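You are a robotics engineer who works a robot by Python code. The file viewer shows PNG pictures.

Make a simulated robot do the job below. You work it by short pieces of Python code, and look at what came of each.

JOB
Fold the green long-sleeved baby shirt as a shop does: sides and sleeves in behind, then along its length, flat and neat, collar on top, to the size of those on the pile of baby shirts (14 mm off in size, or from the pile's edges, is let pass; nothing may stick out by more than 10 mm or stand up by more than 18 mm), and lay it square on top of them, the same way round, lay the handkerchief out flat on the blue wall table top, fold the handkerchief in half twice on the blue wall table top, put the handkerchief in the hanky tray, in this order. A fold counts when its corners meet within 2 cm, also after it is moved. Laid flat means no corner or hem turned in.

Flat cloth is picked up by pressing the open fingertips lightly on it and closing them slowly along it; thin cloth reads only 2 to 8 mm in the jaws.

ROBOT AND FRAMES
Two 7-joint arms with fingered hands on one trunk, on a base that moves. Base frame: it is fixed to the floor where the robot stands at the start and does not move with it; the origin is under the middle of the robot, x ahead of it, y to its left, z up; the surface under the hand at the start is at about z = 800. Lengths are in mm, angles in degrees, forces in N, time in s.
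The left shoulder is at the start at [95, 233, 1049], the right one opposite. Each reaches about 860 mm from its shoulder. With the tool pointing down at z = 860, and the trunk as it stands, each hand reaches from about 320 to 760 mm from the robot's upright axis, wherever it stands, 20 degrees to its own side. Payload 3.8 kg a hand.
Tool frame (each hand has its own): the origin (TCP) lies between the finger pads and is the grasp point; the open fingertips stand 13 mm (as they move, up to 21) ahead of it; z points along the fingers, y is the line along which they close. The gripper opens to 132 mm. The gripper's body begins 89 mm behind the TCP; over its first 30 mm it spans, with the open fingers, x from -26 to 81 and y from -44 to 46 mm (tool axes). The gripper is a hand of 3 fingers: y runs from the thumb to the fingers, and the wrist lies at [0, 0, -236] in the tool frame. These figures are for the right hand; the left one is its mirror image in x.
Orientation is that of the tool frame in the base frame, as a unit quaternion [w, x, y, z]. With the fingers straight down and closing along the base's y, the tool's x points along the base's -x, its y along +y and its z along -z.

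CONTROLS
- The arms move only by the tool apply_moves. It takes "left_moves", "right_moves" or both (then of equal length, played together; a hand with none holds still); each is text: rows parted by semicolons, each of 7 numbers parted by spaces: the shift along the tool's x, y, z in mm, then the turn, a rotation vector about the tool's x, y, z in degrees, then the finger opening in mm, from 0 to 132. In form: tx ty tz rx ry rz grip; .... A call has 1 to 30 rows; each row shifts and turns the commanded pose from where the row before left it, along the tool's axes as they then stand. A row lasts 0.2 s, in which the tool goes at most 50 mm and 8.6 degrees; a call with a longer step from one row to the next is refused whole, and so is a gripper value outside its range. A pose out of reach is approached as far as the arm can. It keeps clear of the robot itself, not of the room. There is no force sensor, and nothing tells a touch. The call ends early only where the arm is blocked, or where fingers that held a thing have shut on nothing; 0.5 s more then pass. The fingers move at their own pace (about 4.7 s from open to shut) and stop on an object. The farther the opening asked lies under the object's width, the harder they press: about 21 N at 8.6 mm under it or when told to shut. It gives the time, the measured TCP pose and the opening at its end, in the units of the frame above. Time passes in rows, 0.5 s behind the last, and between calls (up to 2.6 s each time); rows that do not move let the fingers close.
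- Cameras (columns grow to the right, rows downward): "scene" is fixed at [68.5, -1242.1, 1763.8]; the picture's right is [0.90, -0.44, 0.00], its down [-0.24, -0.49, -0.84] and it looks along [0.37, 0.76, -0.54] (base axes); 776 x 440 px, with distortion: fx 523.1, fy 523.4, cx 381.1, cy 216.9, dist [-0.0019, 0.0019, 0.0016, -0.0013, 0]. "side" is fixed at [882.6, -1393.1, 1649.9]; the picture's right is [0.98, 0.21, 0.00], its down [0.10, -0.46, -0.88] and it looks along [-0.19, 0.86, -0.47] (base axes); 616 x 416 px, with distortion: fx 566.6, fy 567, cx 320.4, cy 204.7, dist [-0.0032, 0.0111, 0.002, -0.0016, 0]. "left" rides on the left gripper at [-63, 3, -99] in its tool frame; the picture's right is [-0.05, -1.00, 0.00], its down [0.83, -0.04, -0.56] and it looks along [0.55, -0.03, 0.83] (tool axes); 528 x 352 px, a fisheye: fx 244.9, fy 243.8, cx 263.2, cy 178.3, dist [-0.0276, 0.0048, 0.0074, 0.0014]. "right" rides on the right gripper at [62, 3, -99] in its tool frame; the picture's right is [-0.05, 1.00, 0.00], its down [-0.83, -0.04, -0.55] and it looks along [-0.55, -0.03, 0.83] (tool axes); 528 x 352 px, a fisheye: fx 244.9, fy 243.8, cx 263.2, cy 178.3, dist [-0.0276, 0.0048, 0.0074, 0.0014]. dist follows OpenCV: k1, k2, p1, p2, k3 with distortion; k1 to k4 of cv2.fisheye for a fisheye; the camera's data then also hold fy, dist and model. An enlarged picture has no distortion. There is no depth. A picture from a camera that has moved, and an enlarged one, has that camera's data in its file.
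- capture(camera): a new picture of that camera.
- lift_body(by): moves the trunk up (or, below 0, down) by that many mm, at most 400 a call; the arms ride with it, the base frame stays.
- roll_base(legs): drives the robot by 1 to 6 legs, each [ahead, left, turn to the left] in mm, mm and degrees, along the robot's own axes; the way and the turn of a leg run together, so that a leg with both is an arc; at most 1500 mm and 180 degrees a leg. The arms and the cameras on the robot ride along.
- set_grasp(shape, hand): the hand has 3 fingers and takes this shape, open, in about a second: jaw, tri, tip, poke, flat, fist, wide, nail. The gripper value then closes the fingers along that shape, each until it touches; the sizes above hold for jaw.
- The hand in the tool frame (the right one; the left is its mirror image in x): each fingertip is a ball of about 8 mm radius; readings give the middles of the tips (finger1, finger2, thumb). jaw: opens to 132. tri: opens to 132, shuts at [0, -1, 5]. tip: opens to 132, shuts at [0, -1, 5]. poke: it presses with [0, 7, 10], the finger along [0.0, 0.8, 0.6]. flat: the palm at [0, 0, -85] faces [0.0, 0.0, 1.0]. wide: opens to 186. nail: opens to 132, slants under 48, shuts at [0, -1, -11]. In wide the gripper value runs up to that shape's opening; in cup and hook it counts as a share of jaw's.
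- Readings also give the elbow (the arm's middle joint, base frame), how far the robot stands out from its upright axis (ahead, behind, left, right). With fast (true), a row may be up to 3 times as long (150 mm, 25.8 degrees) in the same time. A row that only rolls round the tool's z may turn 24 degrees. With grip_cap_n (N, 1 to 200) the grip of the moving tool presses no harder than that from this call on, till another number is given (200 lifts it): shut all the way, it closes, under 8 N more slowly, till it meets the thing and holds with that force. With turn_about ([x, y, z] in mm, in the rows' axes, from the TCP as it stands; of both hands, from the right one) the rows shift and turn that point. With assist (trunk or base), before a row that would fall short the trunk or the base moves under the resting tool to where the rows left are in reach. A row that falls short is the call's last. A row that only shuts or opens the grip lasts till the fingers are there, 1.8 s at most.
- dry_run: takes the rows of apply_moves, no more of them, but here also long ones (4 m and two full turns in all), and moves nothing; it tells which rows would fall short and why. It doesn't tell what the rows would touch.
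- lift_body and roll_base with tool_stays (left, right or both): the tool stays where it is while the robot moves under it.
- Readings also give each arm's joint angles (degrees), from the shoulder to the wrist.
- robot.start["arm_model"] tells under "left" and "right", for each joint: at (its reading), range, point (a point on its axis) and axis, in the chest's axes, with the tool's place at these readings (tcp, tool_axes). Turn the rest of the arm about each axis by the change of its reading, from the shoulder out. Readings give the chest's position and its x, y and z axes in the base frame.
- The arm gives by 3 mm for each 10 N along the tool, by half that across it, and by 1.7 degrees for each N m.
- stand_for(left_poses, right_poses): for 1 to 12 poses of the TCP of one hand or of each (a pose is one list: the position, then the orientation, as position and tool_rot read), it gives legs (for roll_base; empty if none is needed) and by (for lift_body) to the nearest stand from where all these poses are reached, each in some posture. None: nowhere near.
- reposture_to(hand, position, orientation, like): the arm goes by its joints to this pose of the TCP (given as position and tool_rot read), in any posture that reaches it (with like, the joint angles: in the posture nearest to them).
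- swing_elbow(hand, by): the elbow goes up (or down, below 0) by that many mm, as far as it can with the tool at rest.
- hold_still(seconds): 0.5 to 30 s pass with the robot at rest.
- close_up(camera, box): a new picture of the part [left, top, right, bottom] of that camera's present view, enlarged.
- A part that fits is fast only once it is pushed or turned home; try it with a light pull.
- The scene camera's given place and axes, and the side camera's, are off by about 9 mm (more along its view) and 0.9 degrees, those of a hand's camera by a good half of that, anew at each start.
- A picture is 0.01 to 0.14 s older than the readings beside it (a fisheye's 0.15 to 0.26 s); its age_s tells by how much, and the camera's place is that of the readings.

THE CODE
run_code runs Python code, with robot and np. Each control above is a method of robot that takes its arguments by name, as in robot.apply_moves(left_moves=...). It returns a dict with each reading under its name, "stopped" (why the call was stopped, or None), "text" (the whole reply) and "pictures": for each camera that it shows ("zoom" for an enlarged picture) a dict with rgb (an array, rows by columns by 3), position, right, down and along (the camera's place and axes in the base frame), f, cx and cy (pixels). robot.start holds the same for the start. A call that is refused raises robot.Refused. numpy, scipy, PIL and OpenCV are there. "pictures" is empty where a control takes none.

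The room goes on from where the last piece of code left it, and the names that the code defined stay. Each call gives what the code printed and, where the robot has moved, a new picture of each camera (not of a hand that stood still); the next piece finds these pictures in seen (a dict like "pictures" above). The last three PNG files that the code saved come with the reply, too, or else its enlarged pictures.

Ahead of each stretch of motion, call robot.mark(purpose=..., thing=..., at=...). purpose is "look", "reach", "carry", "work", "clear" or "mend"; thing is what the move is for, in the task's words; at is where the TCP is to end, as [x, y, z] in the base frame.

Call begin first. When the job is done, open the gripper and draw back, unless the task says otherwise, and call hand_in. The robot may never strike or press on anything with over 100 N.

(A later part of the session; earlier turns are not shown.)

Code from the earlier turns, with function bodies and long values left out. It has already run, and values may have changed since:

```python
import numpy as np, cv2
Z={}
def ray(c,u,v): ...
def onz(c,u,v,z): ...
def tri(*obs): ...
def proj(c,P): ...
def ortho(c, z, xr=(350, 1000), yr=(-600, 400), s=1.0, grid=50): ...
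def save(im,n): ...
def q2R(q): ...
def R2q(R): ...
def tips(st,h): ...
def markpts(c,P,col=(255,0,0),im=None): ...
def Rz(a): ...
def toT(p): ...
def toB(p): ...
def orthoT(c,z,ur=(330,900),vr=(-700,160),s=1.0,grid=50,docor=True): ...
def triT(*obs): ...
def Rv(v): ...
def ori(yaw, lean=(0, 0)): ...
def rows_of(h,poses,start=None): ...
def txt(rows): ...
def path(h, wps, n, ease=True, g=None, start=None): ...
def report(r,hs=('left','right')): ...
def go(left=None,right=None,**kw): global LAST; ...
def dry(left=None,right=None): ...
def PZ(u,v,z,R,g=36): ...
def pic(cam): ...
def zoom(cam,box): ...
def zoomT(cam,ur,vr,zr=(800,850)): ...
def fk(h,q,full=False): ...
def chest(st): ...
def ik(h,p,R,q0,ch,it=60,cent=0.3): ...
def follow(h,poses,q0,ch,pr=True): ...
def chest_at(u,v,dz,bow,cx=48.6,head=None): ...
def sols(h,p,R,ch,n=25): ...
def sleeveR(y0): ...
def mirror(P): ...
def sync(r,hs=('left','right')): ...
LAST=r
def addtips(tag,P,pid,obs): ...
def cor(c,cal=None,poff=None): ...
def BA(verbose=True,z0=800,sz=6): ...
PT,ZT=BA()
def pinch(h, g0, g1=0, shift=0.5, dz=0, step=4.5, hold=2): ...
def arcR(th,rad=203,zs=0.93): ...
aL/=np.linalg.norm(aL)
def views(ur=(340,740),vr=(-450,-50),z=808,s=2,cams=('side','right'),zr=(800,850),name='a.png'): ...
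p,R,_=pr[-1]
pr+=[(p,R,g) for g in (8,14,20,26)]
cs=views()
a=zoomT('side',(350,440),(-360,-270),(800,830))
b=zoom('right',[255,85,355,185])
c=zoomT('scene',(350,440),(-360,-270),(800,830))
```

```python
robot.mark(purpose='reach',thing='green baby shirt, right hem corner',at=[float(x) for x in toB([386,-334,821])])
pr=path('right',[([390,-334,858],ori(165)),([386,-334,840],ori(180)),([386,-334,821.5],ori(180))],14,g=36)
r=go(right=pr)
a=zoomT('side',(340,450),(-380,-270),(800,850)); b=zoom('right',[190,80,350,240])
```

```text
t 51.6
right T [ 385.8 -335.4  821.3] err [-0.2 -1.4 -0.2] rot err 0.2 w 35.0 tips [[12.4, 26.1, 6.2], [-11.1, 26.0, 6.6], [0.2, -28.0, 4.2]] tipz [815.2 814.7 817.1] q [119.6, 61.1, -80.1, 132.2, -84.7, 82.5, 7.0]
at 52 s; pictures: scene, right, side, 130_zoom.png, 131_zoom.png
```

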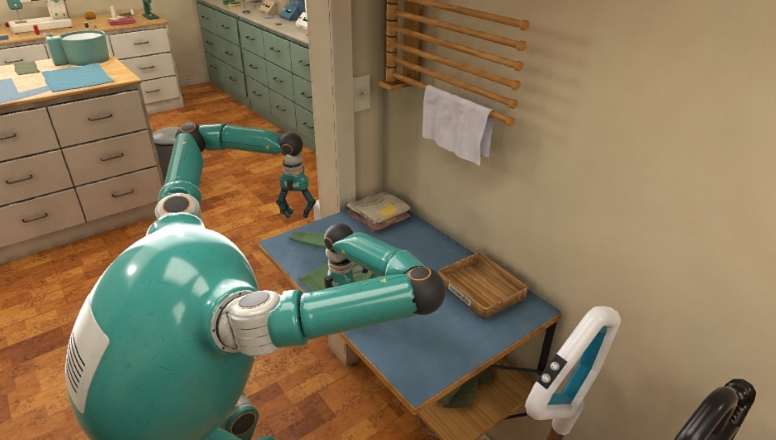

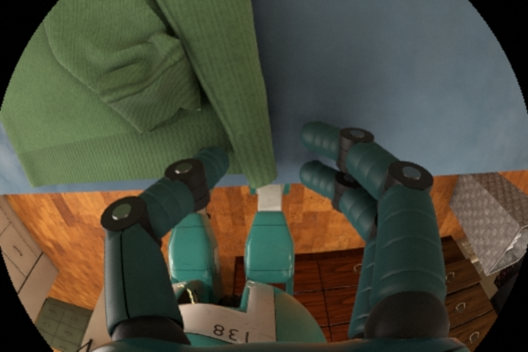

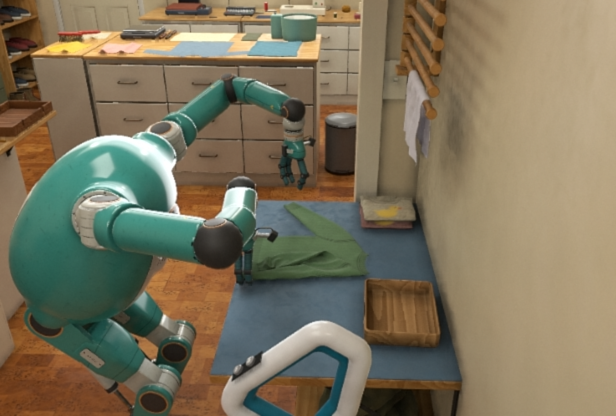

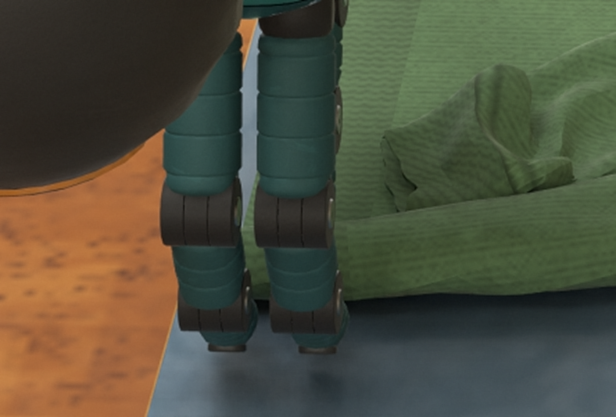

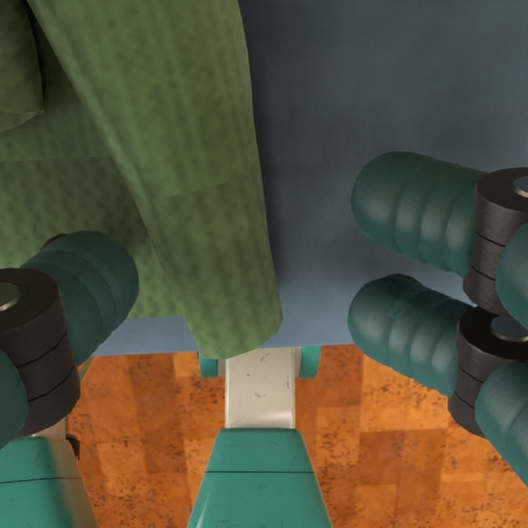

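```python
r=go(right=pinch('right',36,shift=-0.12,dz=-1.5),grip_cap_n=8)
a=zoomT('side',(340,450),(-380,-270),(800,850)); b=zoom('right',[190,80,350,240])
```

```text
t 55.3
right T [ 385.5 -338.9  819.9] err [-0.5 -1.  -0.1] rot err 0.3 w 7.4 tips [[11.9, 8.3, 4.2], [-12.0, 9.4, 3.7], [0.2, -7.0, 1.2]] tipz [815.7 816.1 818.7] q [119.3, 61.8, -80.1, 132.6, -84.9, 82.4, 6.8]
at 55 s; pictures: scene, right, side, 135_zoom.png, 136_zoom.png
```

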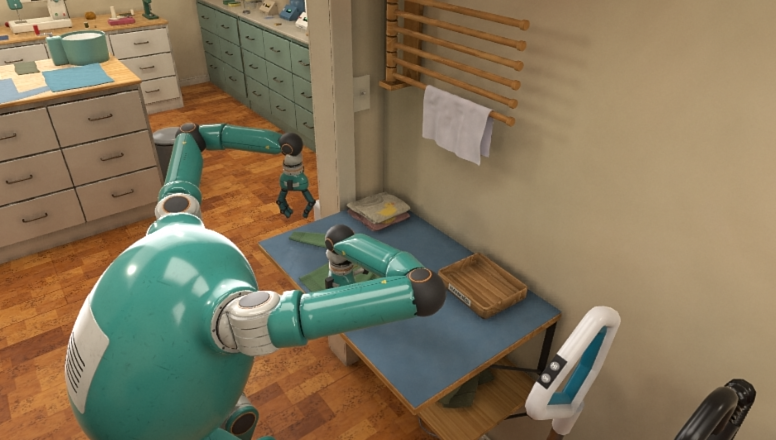

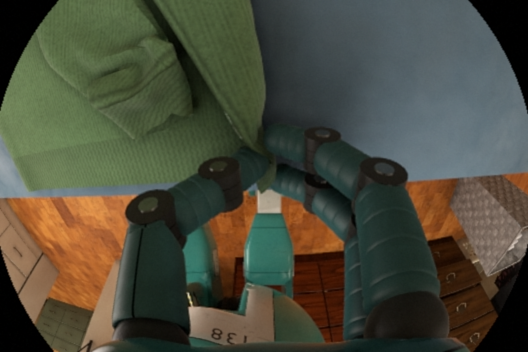

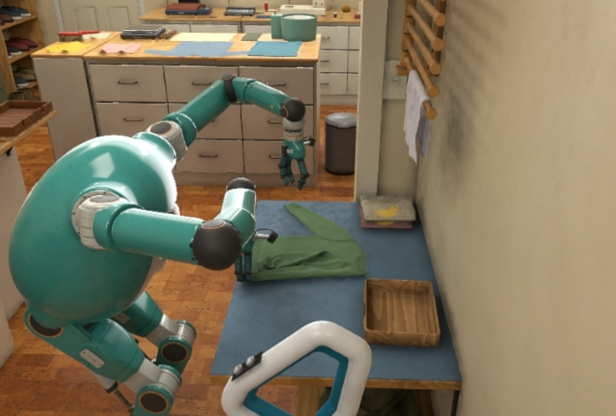

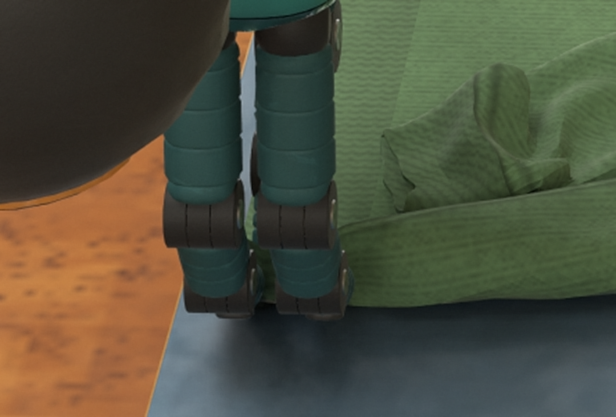

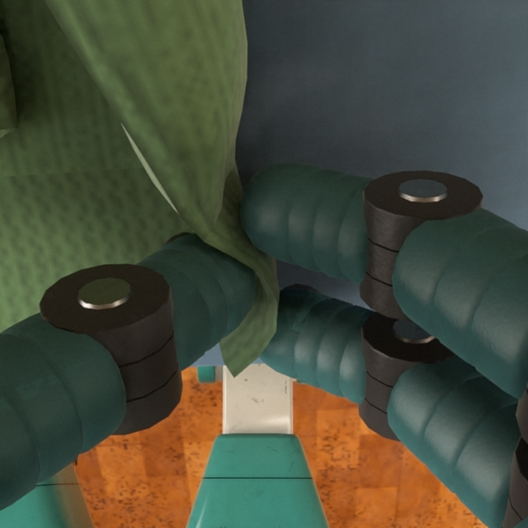

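```python
robot.mark(purpose='work',thing='green baby shirt, right hem corner',at=[float(x) for x in toB([388,-302,826])])
r=go(right=path('right',[([387,-324,833],ori(180,(0,6))),([389,-301,827],ori(180,(0,15)))],7))
cs=views(ur=(340,720),vr=(-400,-200),s=2.5,z=810)
a=zoomT('side',(340,450),(-380,-270),(800,850)); b=zoom('right',[190,80,350,240]); save(a['rgb'],'b.png'); save(b['rgb'],'c.png')
```

```text
t 57.3
right T [ 389.3 -301.9  826.4] err [ 0.3 -0.9 -0.6] rot err 0.4 w 3.6 tips [[11.9, 8.3, 4.2], [-11.2, 7.5, 3.9], [-0.8, -5.5, 1.9]] tipz [824.6 824.5 823.1] q [126.9, 43.4, -84.9, 120.1, -79.8, 93.8, 12.9]
at 57 s; pictures: scene, right, side, a.png, b.png, c.png
```

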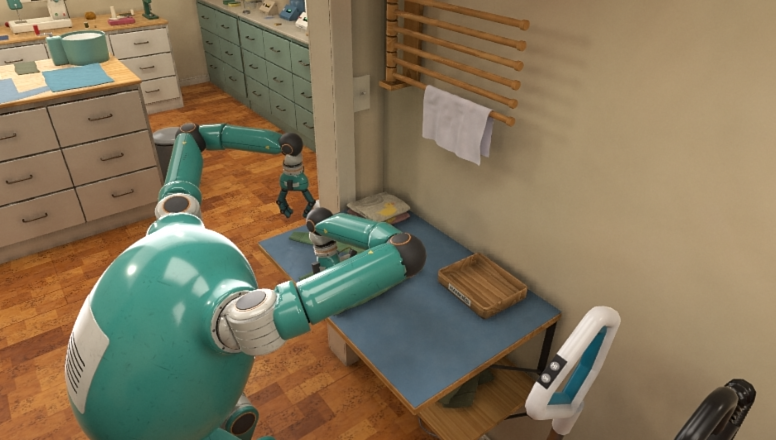

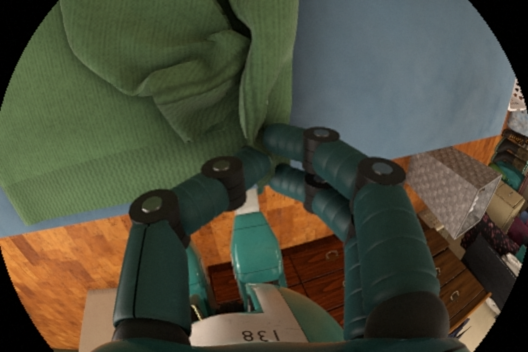

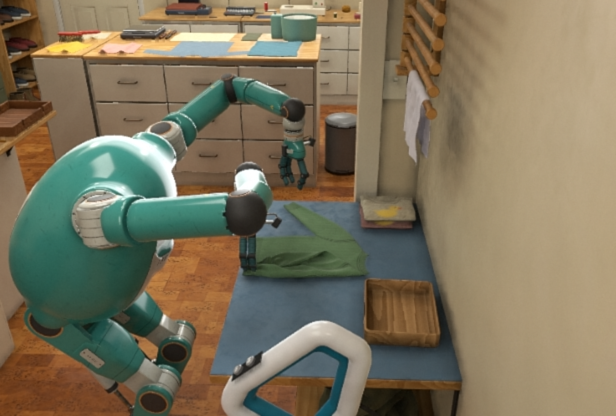

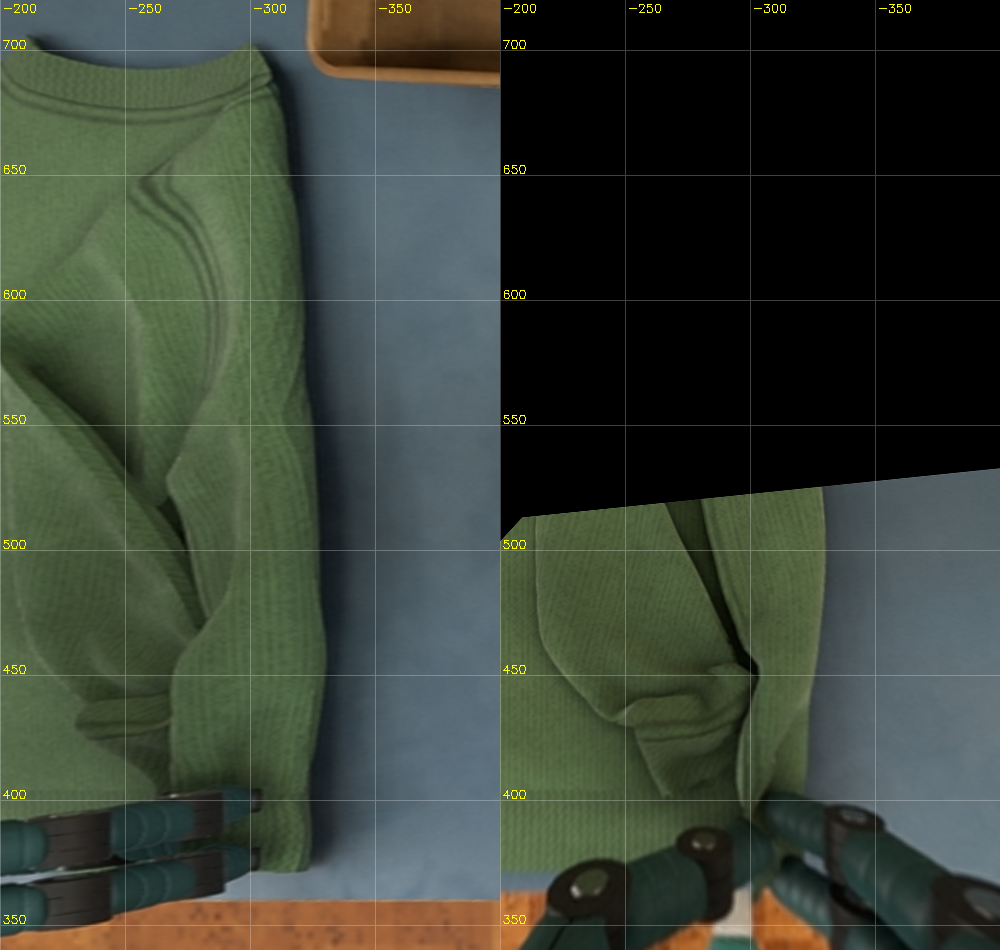

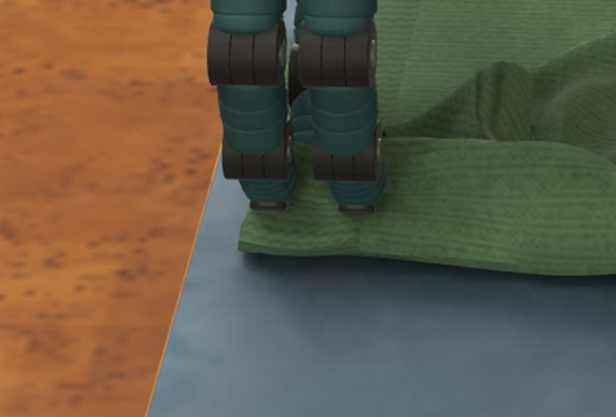

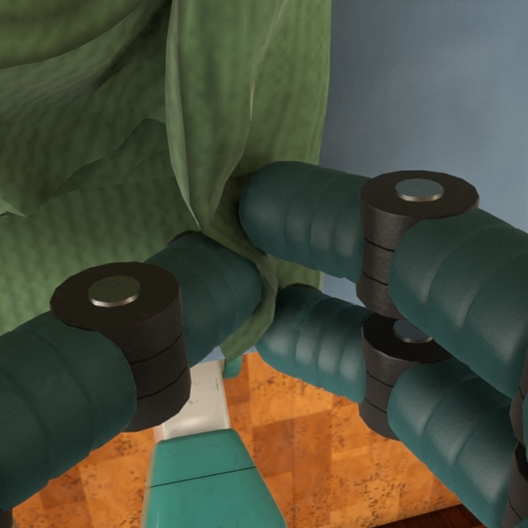

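```python
pr=path('right',[([386,-294,825],ori(180,(0,10)))],3)
for g,v,z,l in[(7,-292,824,6),(14,-289,823,2),(21,-286,822,-3),(28,-284,821,-6),(28,-285,820,-6),(28,-285,820,-6)]: pr.append(PZ(386,v,z,ori(180,(0,l)),g))
r=go(right=pr)
a=zoomT('side',(340,450),(-380,-270),(800,850)); save(a['rgb'],'b.png')
robot.mark(purpose='clear',thing='green baby shirt, right hem corner',at=[float(x) for x in toB([395,-330,880])])
r=go(right=path('right',[([386,-286,845],ori(180,(0,-6))),([400,-330,885],ori(180,(0,-6)))],7))
cs=views(ur=(340,720),vr=(-400,-200),s=2.5,z=810)
a=zoomT('side',(340,720),(-380,-200),(800,850));save(a['rgb'],'c.png')
```

```text
t 59.6
right T [ 386.  -285.3  821.8] err [-0.  -0.3  1.8] rot err 0.3 w 29.3 tips [[12.2, 21.1, 4.8], [-11.9, 21.9, 5.3], [0.1, -23.8, 4.0]] tipz [814.7 814.1 820.4] q [118.6, 55.9, -78.0, 129.5, -86.4, 78.3, 9.8]
t 61.4
right T [ 399.9 -331.2  885.6] err [-0.1 -1.2  0.6] rot err 0.1 w 28.3 tips [[11.4, 21.7, 5.5], [-11.6, 22.5, 5.4], [0.1, -23.8, 4.0]] tipz [877.8 877.8 884.1] q [123.0, 66.7, -72.3, 129.3, -74.8, 83.1, 0.5]
at 61 s; pictures: scene, right, side, b.png, a.png, c.png
```

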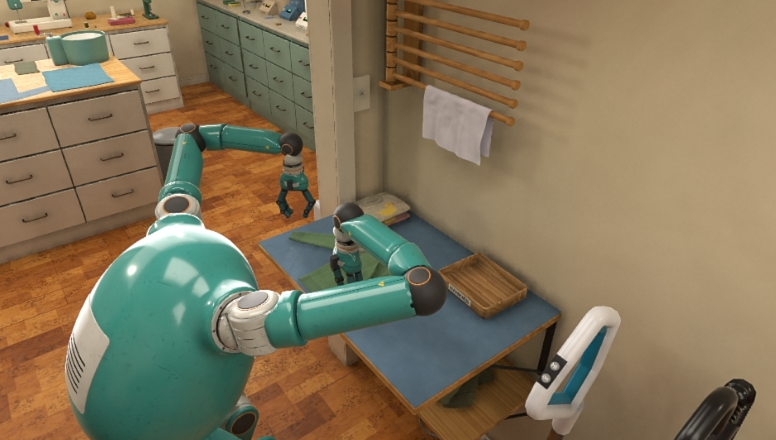

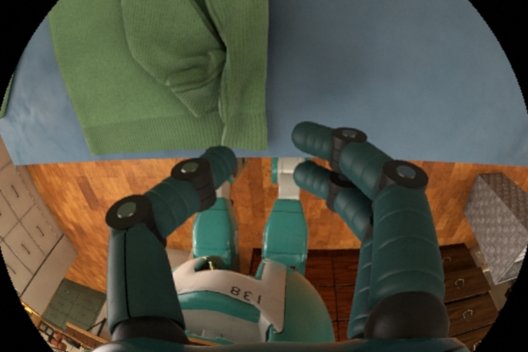

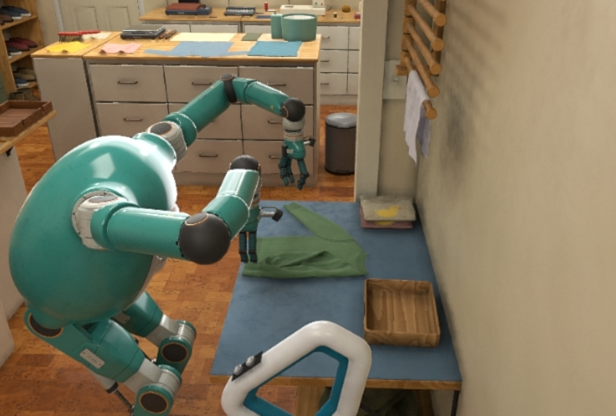

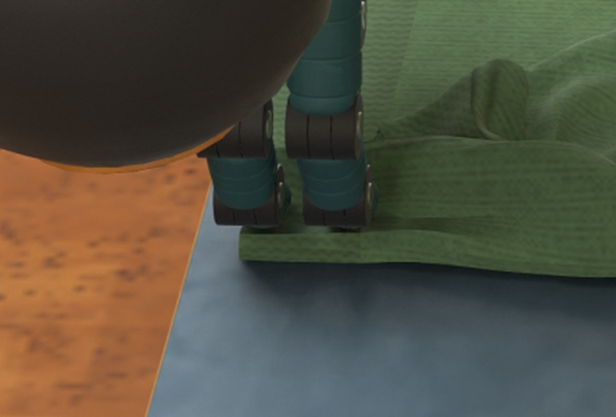

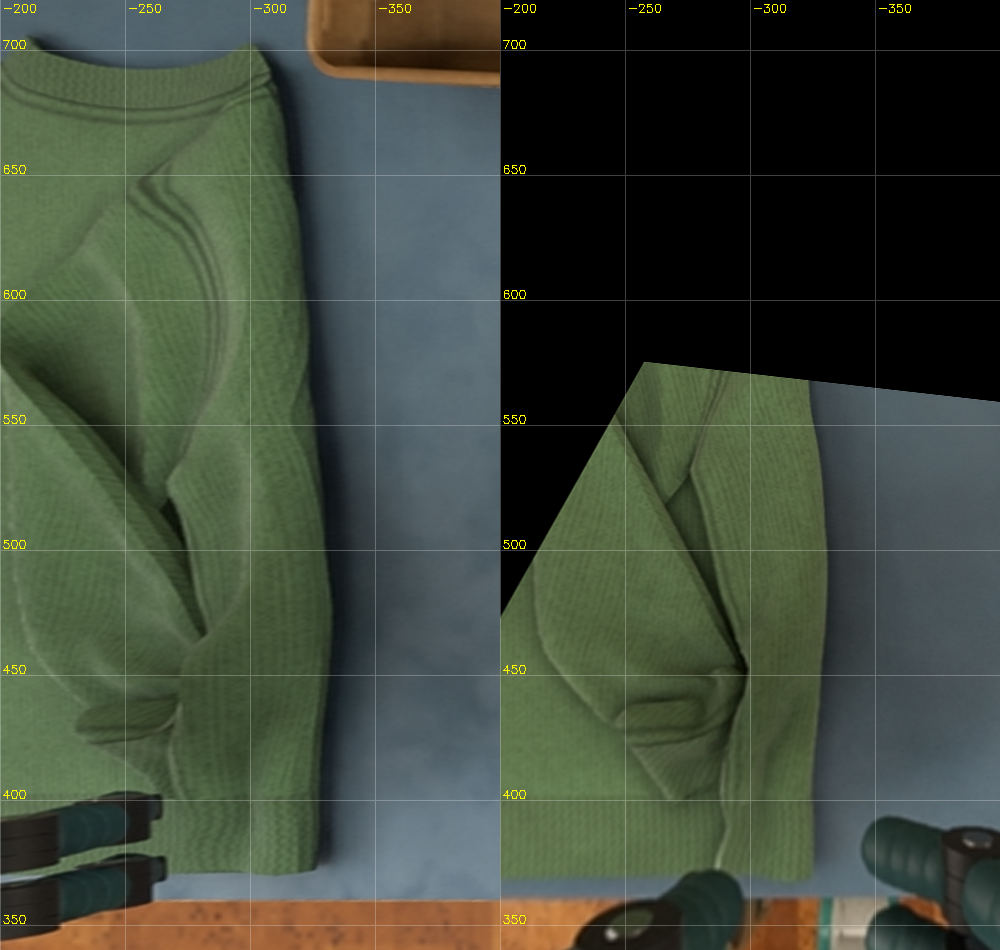

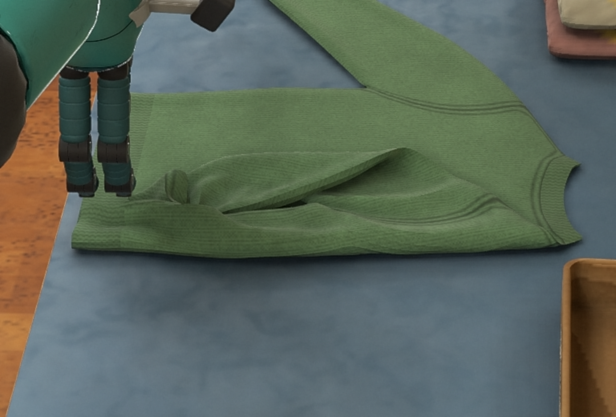

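```python
Z['l3']=zoom('left',[170,60,360,230]); Z['l3']['pid']='L1'
Z['h6']=zoomT('scene',(420,540),(0,130),(800,950)); Tl=tips(LAST,'left')
save(markpts(cor(Z['l3']),Tl),'a.png'); save(markpts(cor(Z['h6']),Tl),'b.png')
print(proj(cor(Z['l3']),Tl),proj(cor(Z['h6']),Tl), proj(cor(Z['l3']),np.array([PT['cuffL1'],PT['cuffL2']])))
```

```text
[[133.  281.8]
 [141.5 379.4]
 [377.9 344.3]] [[351.1 181. ]
 [333.8 206.7]
 [443.2 204.4]] [[167.9 273.4]
 [165.1 160.8]]
at 61 s; pictures: a.png, b.png
```

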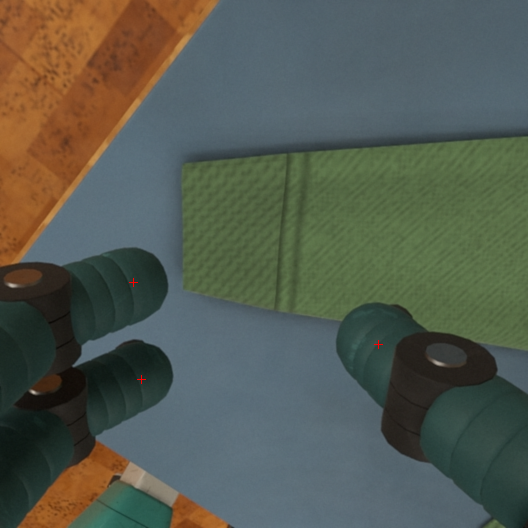

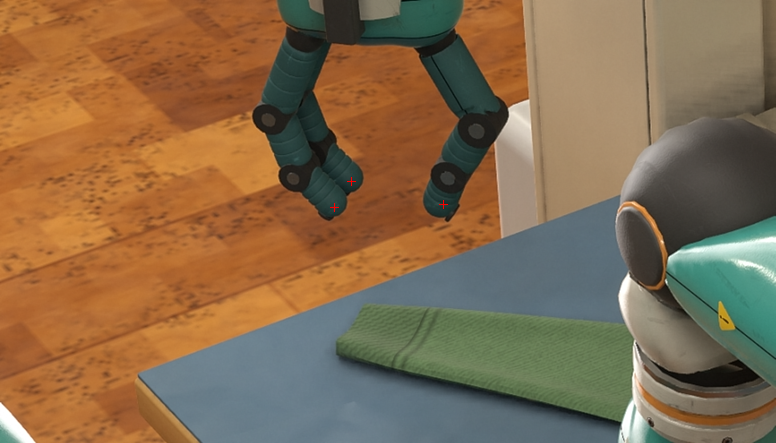

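```python
c1=toT(onz(cor(Z['l3']),182,290,807)); c2=toT(onz(cor(Z['l3']),182,163,807)); print(c1,c2, toT(onz(cor(Z['h6']),336,343,807)),toT(onz(cor(Z['h6']),365,304,807)))
endL=(c1+c2)/2; cL=endL+aL*33.5; print(cL)
robot.mark(purpose='reach',thing='green baby shirt, left cuff',at=[float(x) for x in toB([cL[0],cL[1],816])])
pl=path('left',[([cL[0],cL[1],840],ori(41.5)),([cL[0],cL[1],816],ori(41.5))],12)
pr=path('right',[([490,-570,925],ori(180))],12,g=36)
r=go(left=pl,right=pr,grip_cap_n=200)
_=zoom('left',[170,60,360,230])
```

```text
[442.   66.9 807. ] [476.1  95.2 807. ] [447.   76.5 807. ] [475.8  99.1 807. ]
[481.2  55.9 807. ]
t 64.2
left T [481.5  55.5 817.2] err [ 0.4 -0.4  1.2] rot err 0.2 w 36.7 tips [[-11.9, 25.7, 5.0], [12.7, 25.6, 5.0], [0.3, -26.8, 4.3]] tipz [812.2 812.2 812.9] q [115.1, 91.4, -86.6, 117.6, -81.7, 78.4, 2.6]
right T [ 490.1 -571.1  924.9] err [ 0.1 -1.1 -0.1] rot err 0.1 w 35.5 tips [[11.8, 26.6, 5.0], [-12.6, 25.5, 6.1], [0.6, -27.3, 4.1]] tipz [919.8 918.7 920.9] q [117.8, 94.2, -72.3, 109.5, -73.3, 95.4, -46.6]
at 64 s; pictures: scene, right, left, side, 162_zoom.png
```

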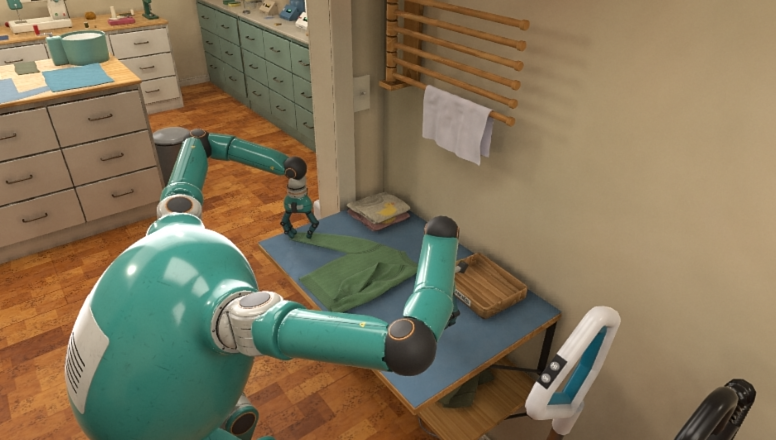

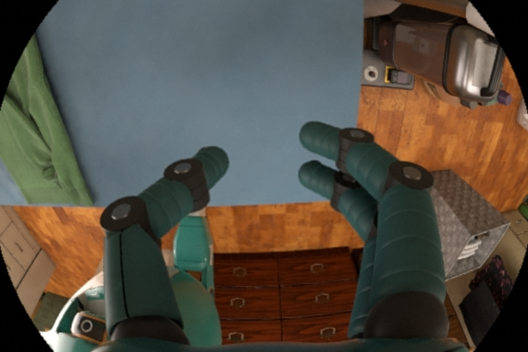

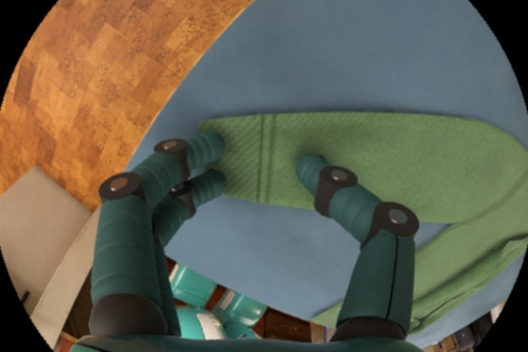

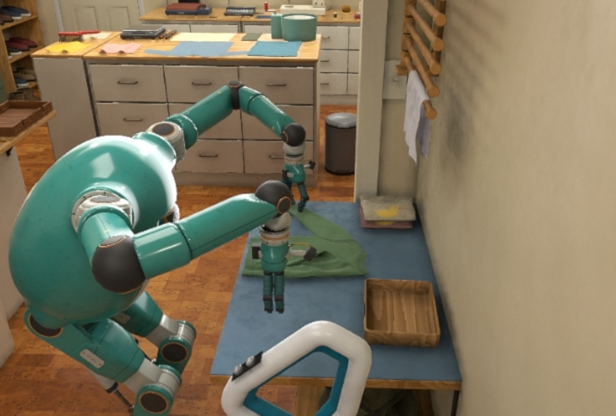

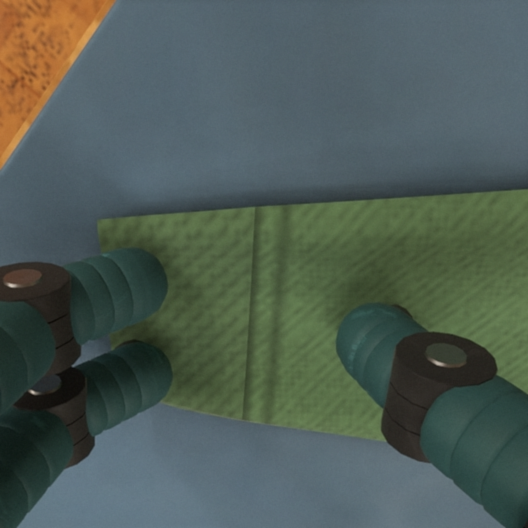

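```python
r=go(left=pinch('left',36,dz=-0.7),grip_cap_n=12)
if r['left_gripper_width']>2.5:
    robot.mark(purpose='work',thing='green baby shirt, left side and sleeve',at=[float(x) for x in toB([562,-305,876])])
    pl=path('left',[([495,40,845],ori(40)),([520,0,880],ori(25)),([550,-85,890],ori(0)),([562,-185,886],ori(-17)),([562,-305,878],ori(-22))],21)
    r=go(left=pl)
cs=views(cams=('side','left'))
save(cs['side']['rgb'],'c.png')
```

```text
t 67.2
left T [491.3  44.4 816.1] err [-0.5  0.5  0.8] rot err 0.2 w 5.3 tips [[-11.3, 7.1, 3.6], [12.4, 6.9, 3.4], [-0.3, -6.1, 1.0]] tipz [812.5 812.7 815.1] q [115.2, 88.7, -86.3, 115.8, -81.8, 78.7, 3.5]
t 71.9
left T [ 561.3 -305.1  878.6] err [-0.7 -0.1  0.6] rot err 0.4 w 3.4 tips [[-12.6, 6.5, 3.3], [12.1, 6.7, 4.1], [0.7, -6.3, 2.3]] tipz [875.3 874.4 876.3] q [129.8, 29.2, -81.3, 70.8, -77.9, 89.6, -41.9]
at 72 s; pictures: scene, left, side, a.png, c.png
```

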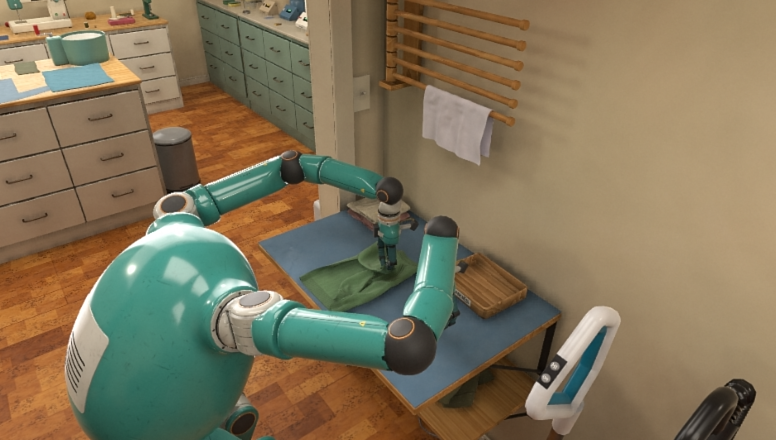

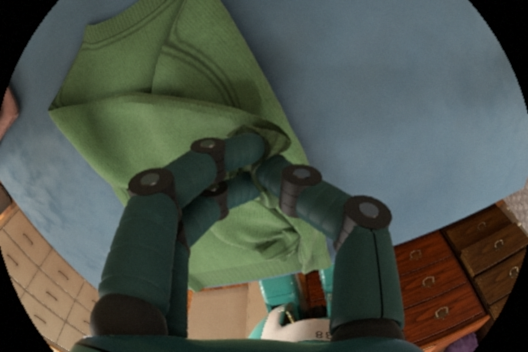

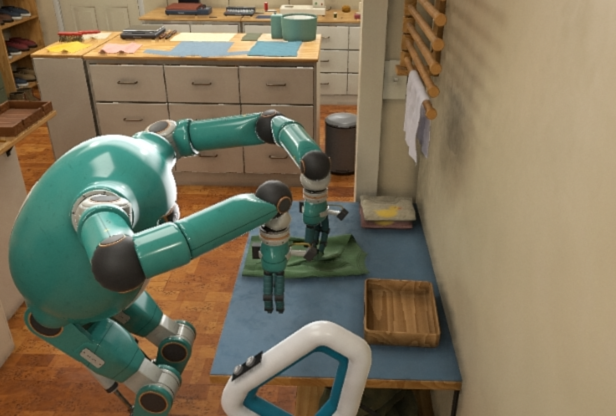

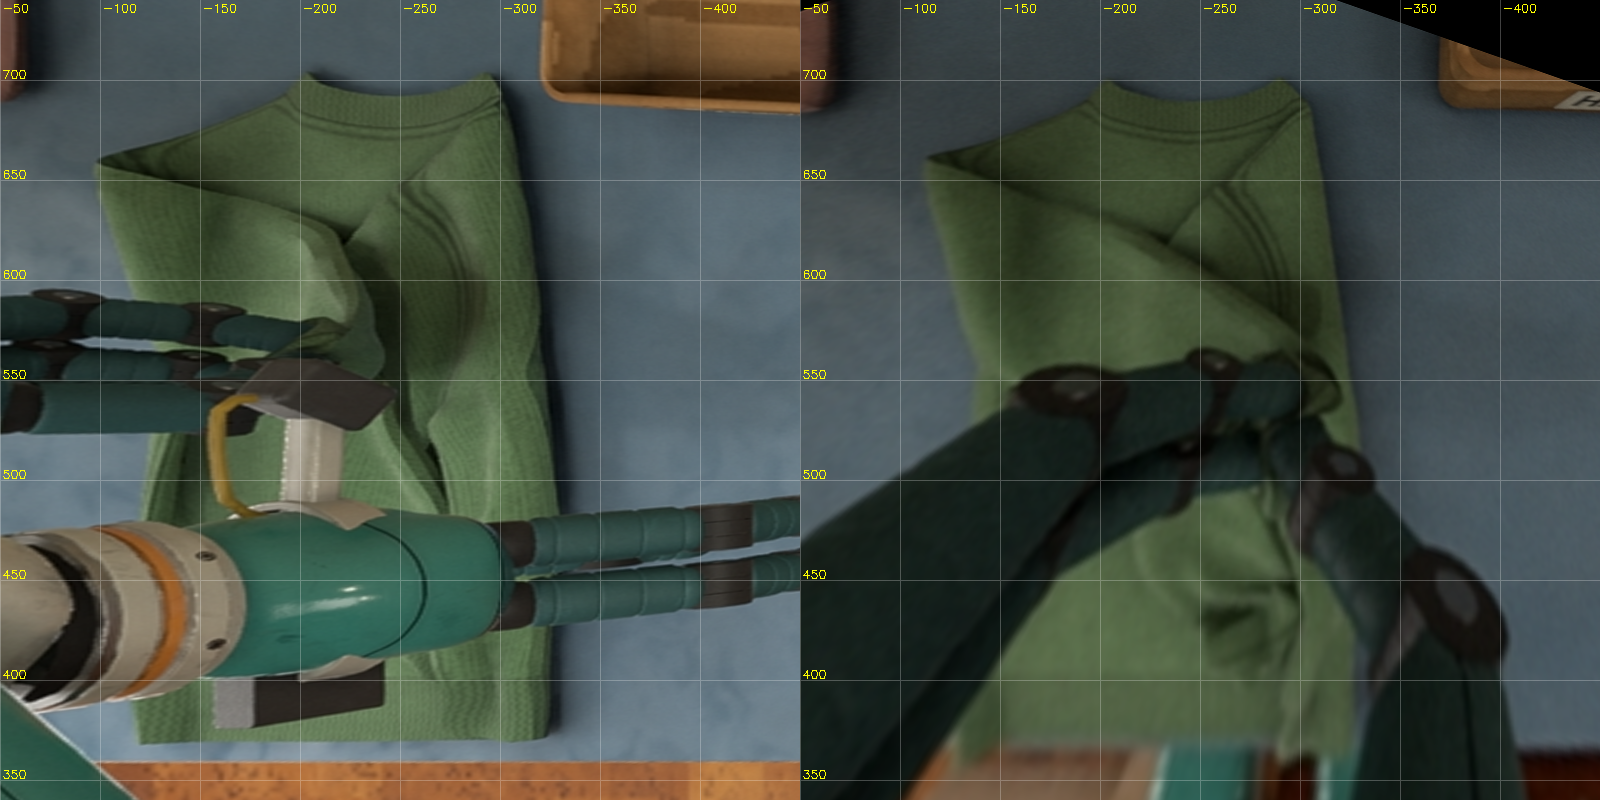

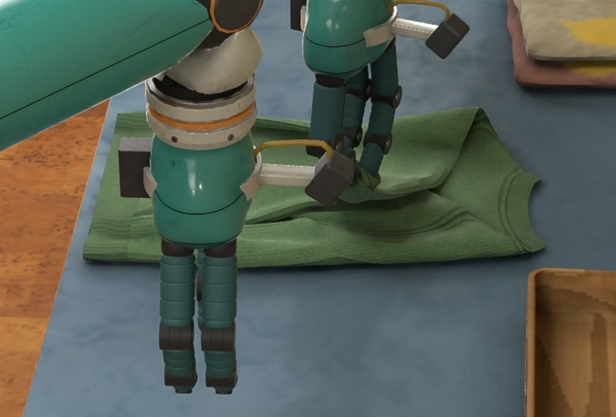

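```python
robot.mark(purpose='work',thing='green baby shirt, left side and sleeve',at=[float(x) for x in toB([542,-362,872])])
r=go(left=path('left',[([542,-362,872],ori(-26))],6))
cs=views(cams=('scene','left'))
save(cs['scene']['rgb'],'c.png')
```

```text
t 73.7
left T [ 541.3 -362.4  871.9] err [-0.7 -0.4 -0.1] rot err 0.1 w 3.4 tips [[-12.6, 6.5, 3.3], [12.1, 6.7, 4.1], [0.7, -6.3, 2.3]] tipz [868.6 867.8 869.6] q [131.1, 19.9, -81.0, 63.9, -78.2, 89.7, -43.6]
at 74 s; pictures: scene, left, side, a.png, c.png
```

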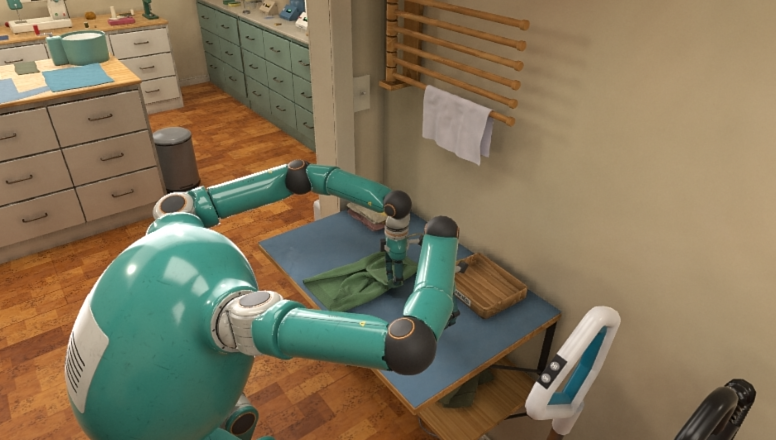

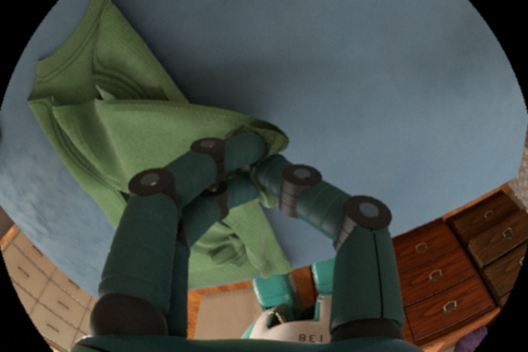

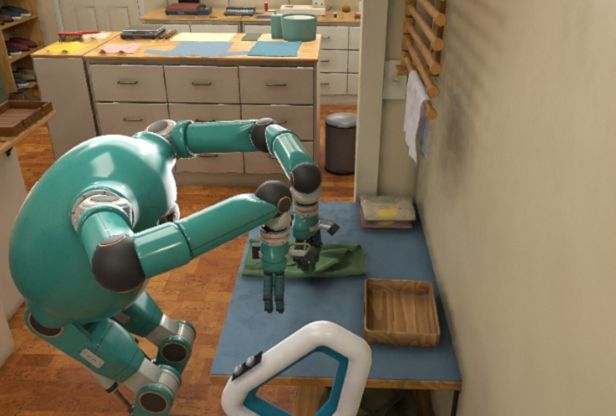

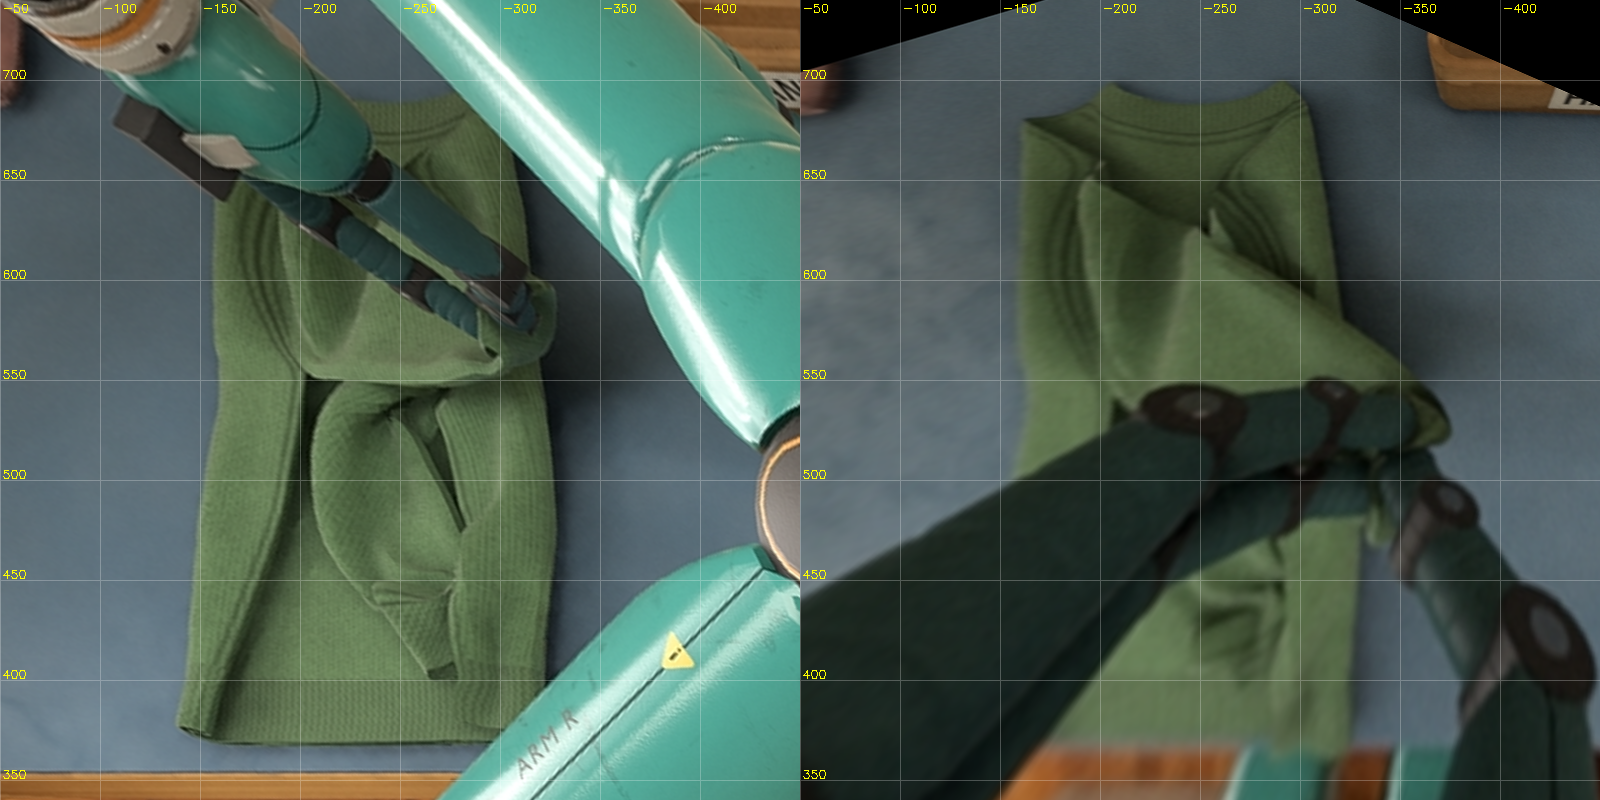

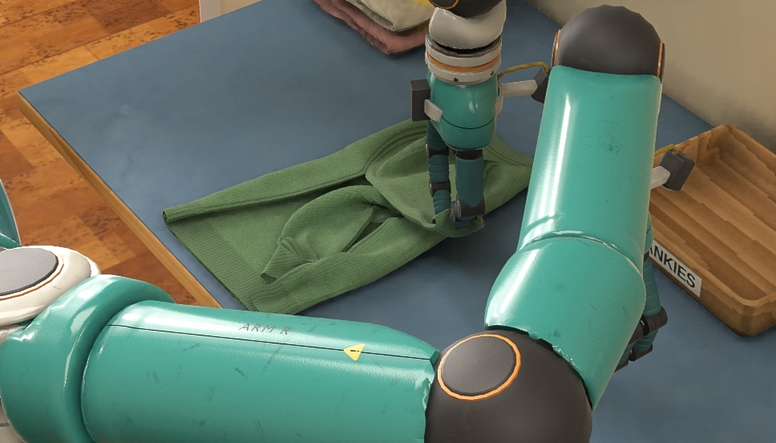

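```python
robot.mark(purpose='work',thing='green baby shirt, left side and sleeve',at=[float(x) for x in toB([436,-196,850])])
pl=path('left',[([562,-374,870],ori(-22))],3,ease=False)
pl+=path('left',[([528,-358,878],ori(-16)),([484,-320,900],ori(12)),([452,-262,890],ori(52)),([436,-198,852],ori(86))],18,start=pl[-1])
r=go(left=pl)
cs=views(cams=('scene','left'))
save(cs['scene']['rgb'],'c.png')
```

```text
t 78.5
left T [ 436.1 -198.2  851.8] err [ 0.1 -0.2 -0.2] rot err 0.4 w 3.4 tips [[-12.6, 6.5, 3.3], [12.1, 6.7, 4.1], [0.7, -6.3, 2.3]] tipz [848.4 847.7 849.5] q [134.3, 53.7, -91.5, 117.2, -75.4, 76.0, 85.2]
at 78 s; pictures: scene, left, side, a.png, c.png
```

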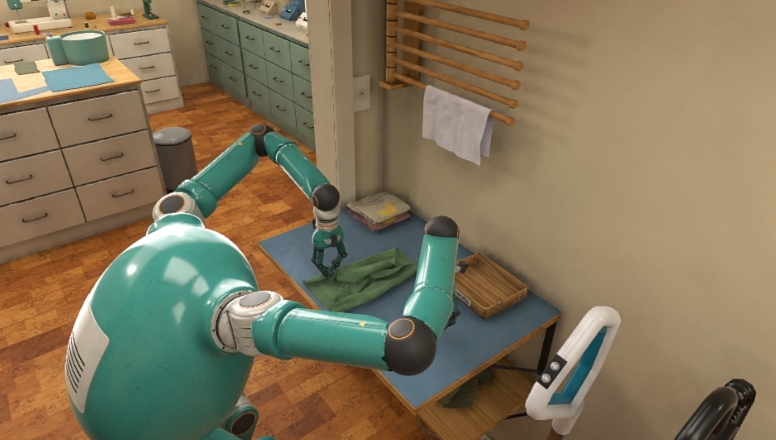

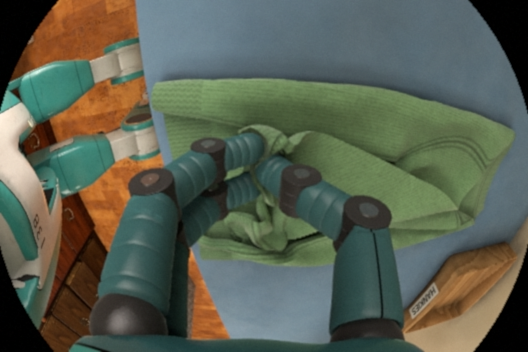

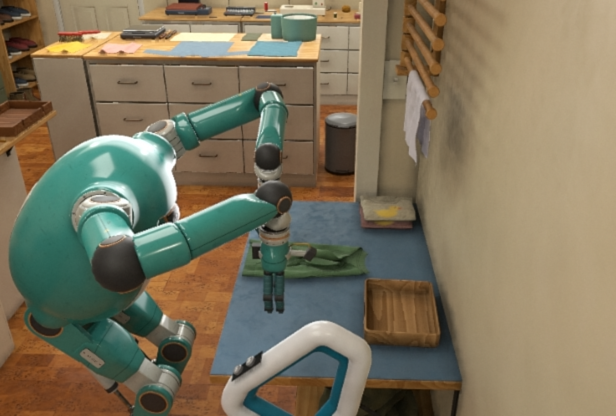

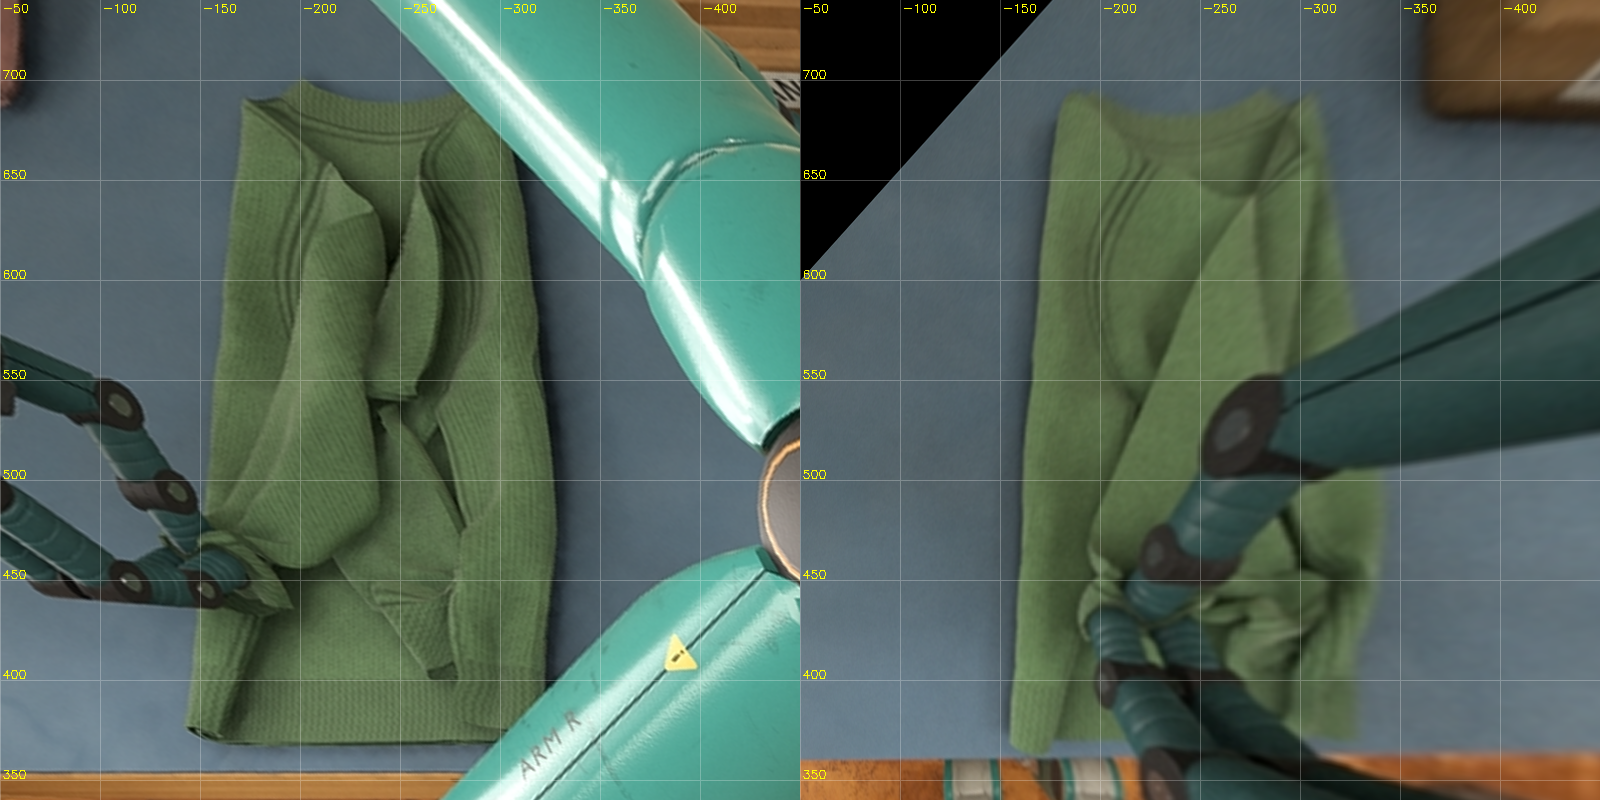

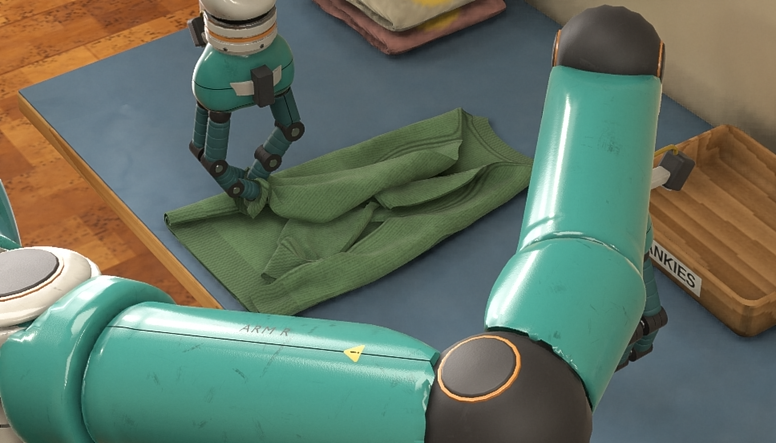

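```python
robot.mark(purpose='work',thing='green baby shirt, left sleeve',at=[float(x) for x in toB([430,-197,828])])
pl=path('left',[([430,-197,828],ori(88))],4)
p,R,_=pl[-1]
pl+=[(p,R,g) for g in (8,14,20,26)]
r=go(left=pl)
robot.mark(purpose='reach',thing='green baby shirt, left hem corner',at=[float(x) for x in toB([386,-160,821])])
r=go(left=path('left',[([429,-196,850],ori(88)),([405,-175,868],ori(50)),([386,-162,852],ori(0))],16,g=[26]*4+[36]*12))
cs=views(cams=('scene','left'),ur=(340,720),vr=(-360,-110),s=2.5)
save(cs['scene']['rgb'],'c.png'); b=zoom('left',[180,60,360,240]); save(b['rgb'],'b.png')
```

```text
t 81.1
left T [ 430.  -196.6  828.5] err [0.  0.4 0.5] rot err 0.3 w 24.2 tips [[-12.1, 19.5, 5.9], [12.2, 20.8, 5.4], [-0.9, -21.6, 4.7]] tipz [822.5 823.  823.9] q [132.2, 53.0, -93.0, 118.9, -78.7, 73.9, 89.3]
t 84.6
left T [ 386.2 -161.9  851.7] err [ 0.2  0.1 -0.3] rot err 0.1 w 34.6 tips [[-11.4, 26.0, 5.8], [11.7, 25.7, 5.8], [0.2, -26.9, 2.9]] tipz [845.8 845.9 848.9] q [129.1, 60.7, -84.7, 130.5, -77.9, 79.5, 6.7]
at 85 s; pictures: scene, left, side, a.png, c.png, b.png
```

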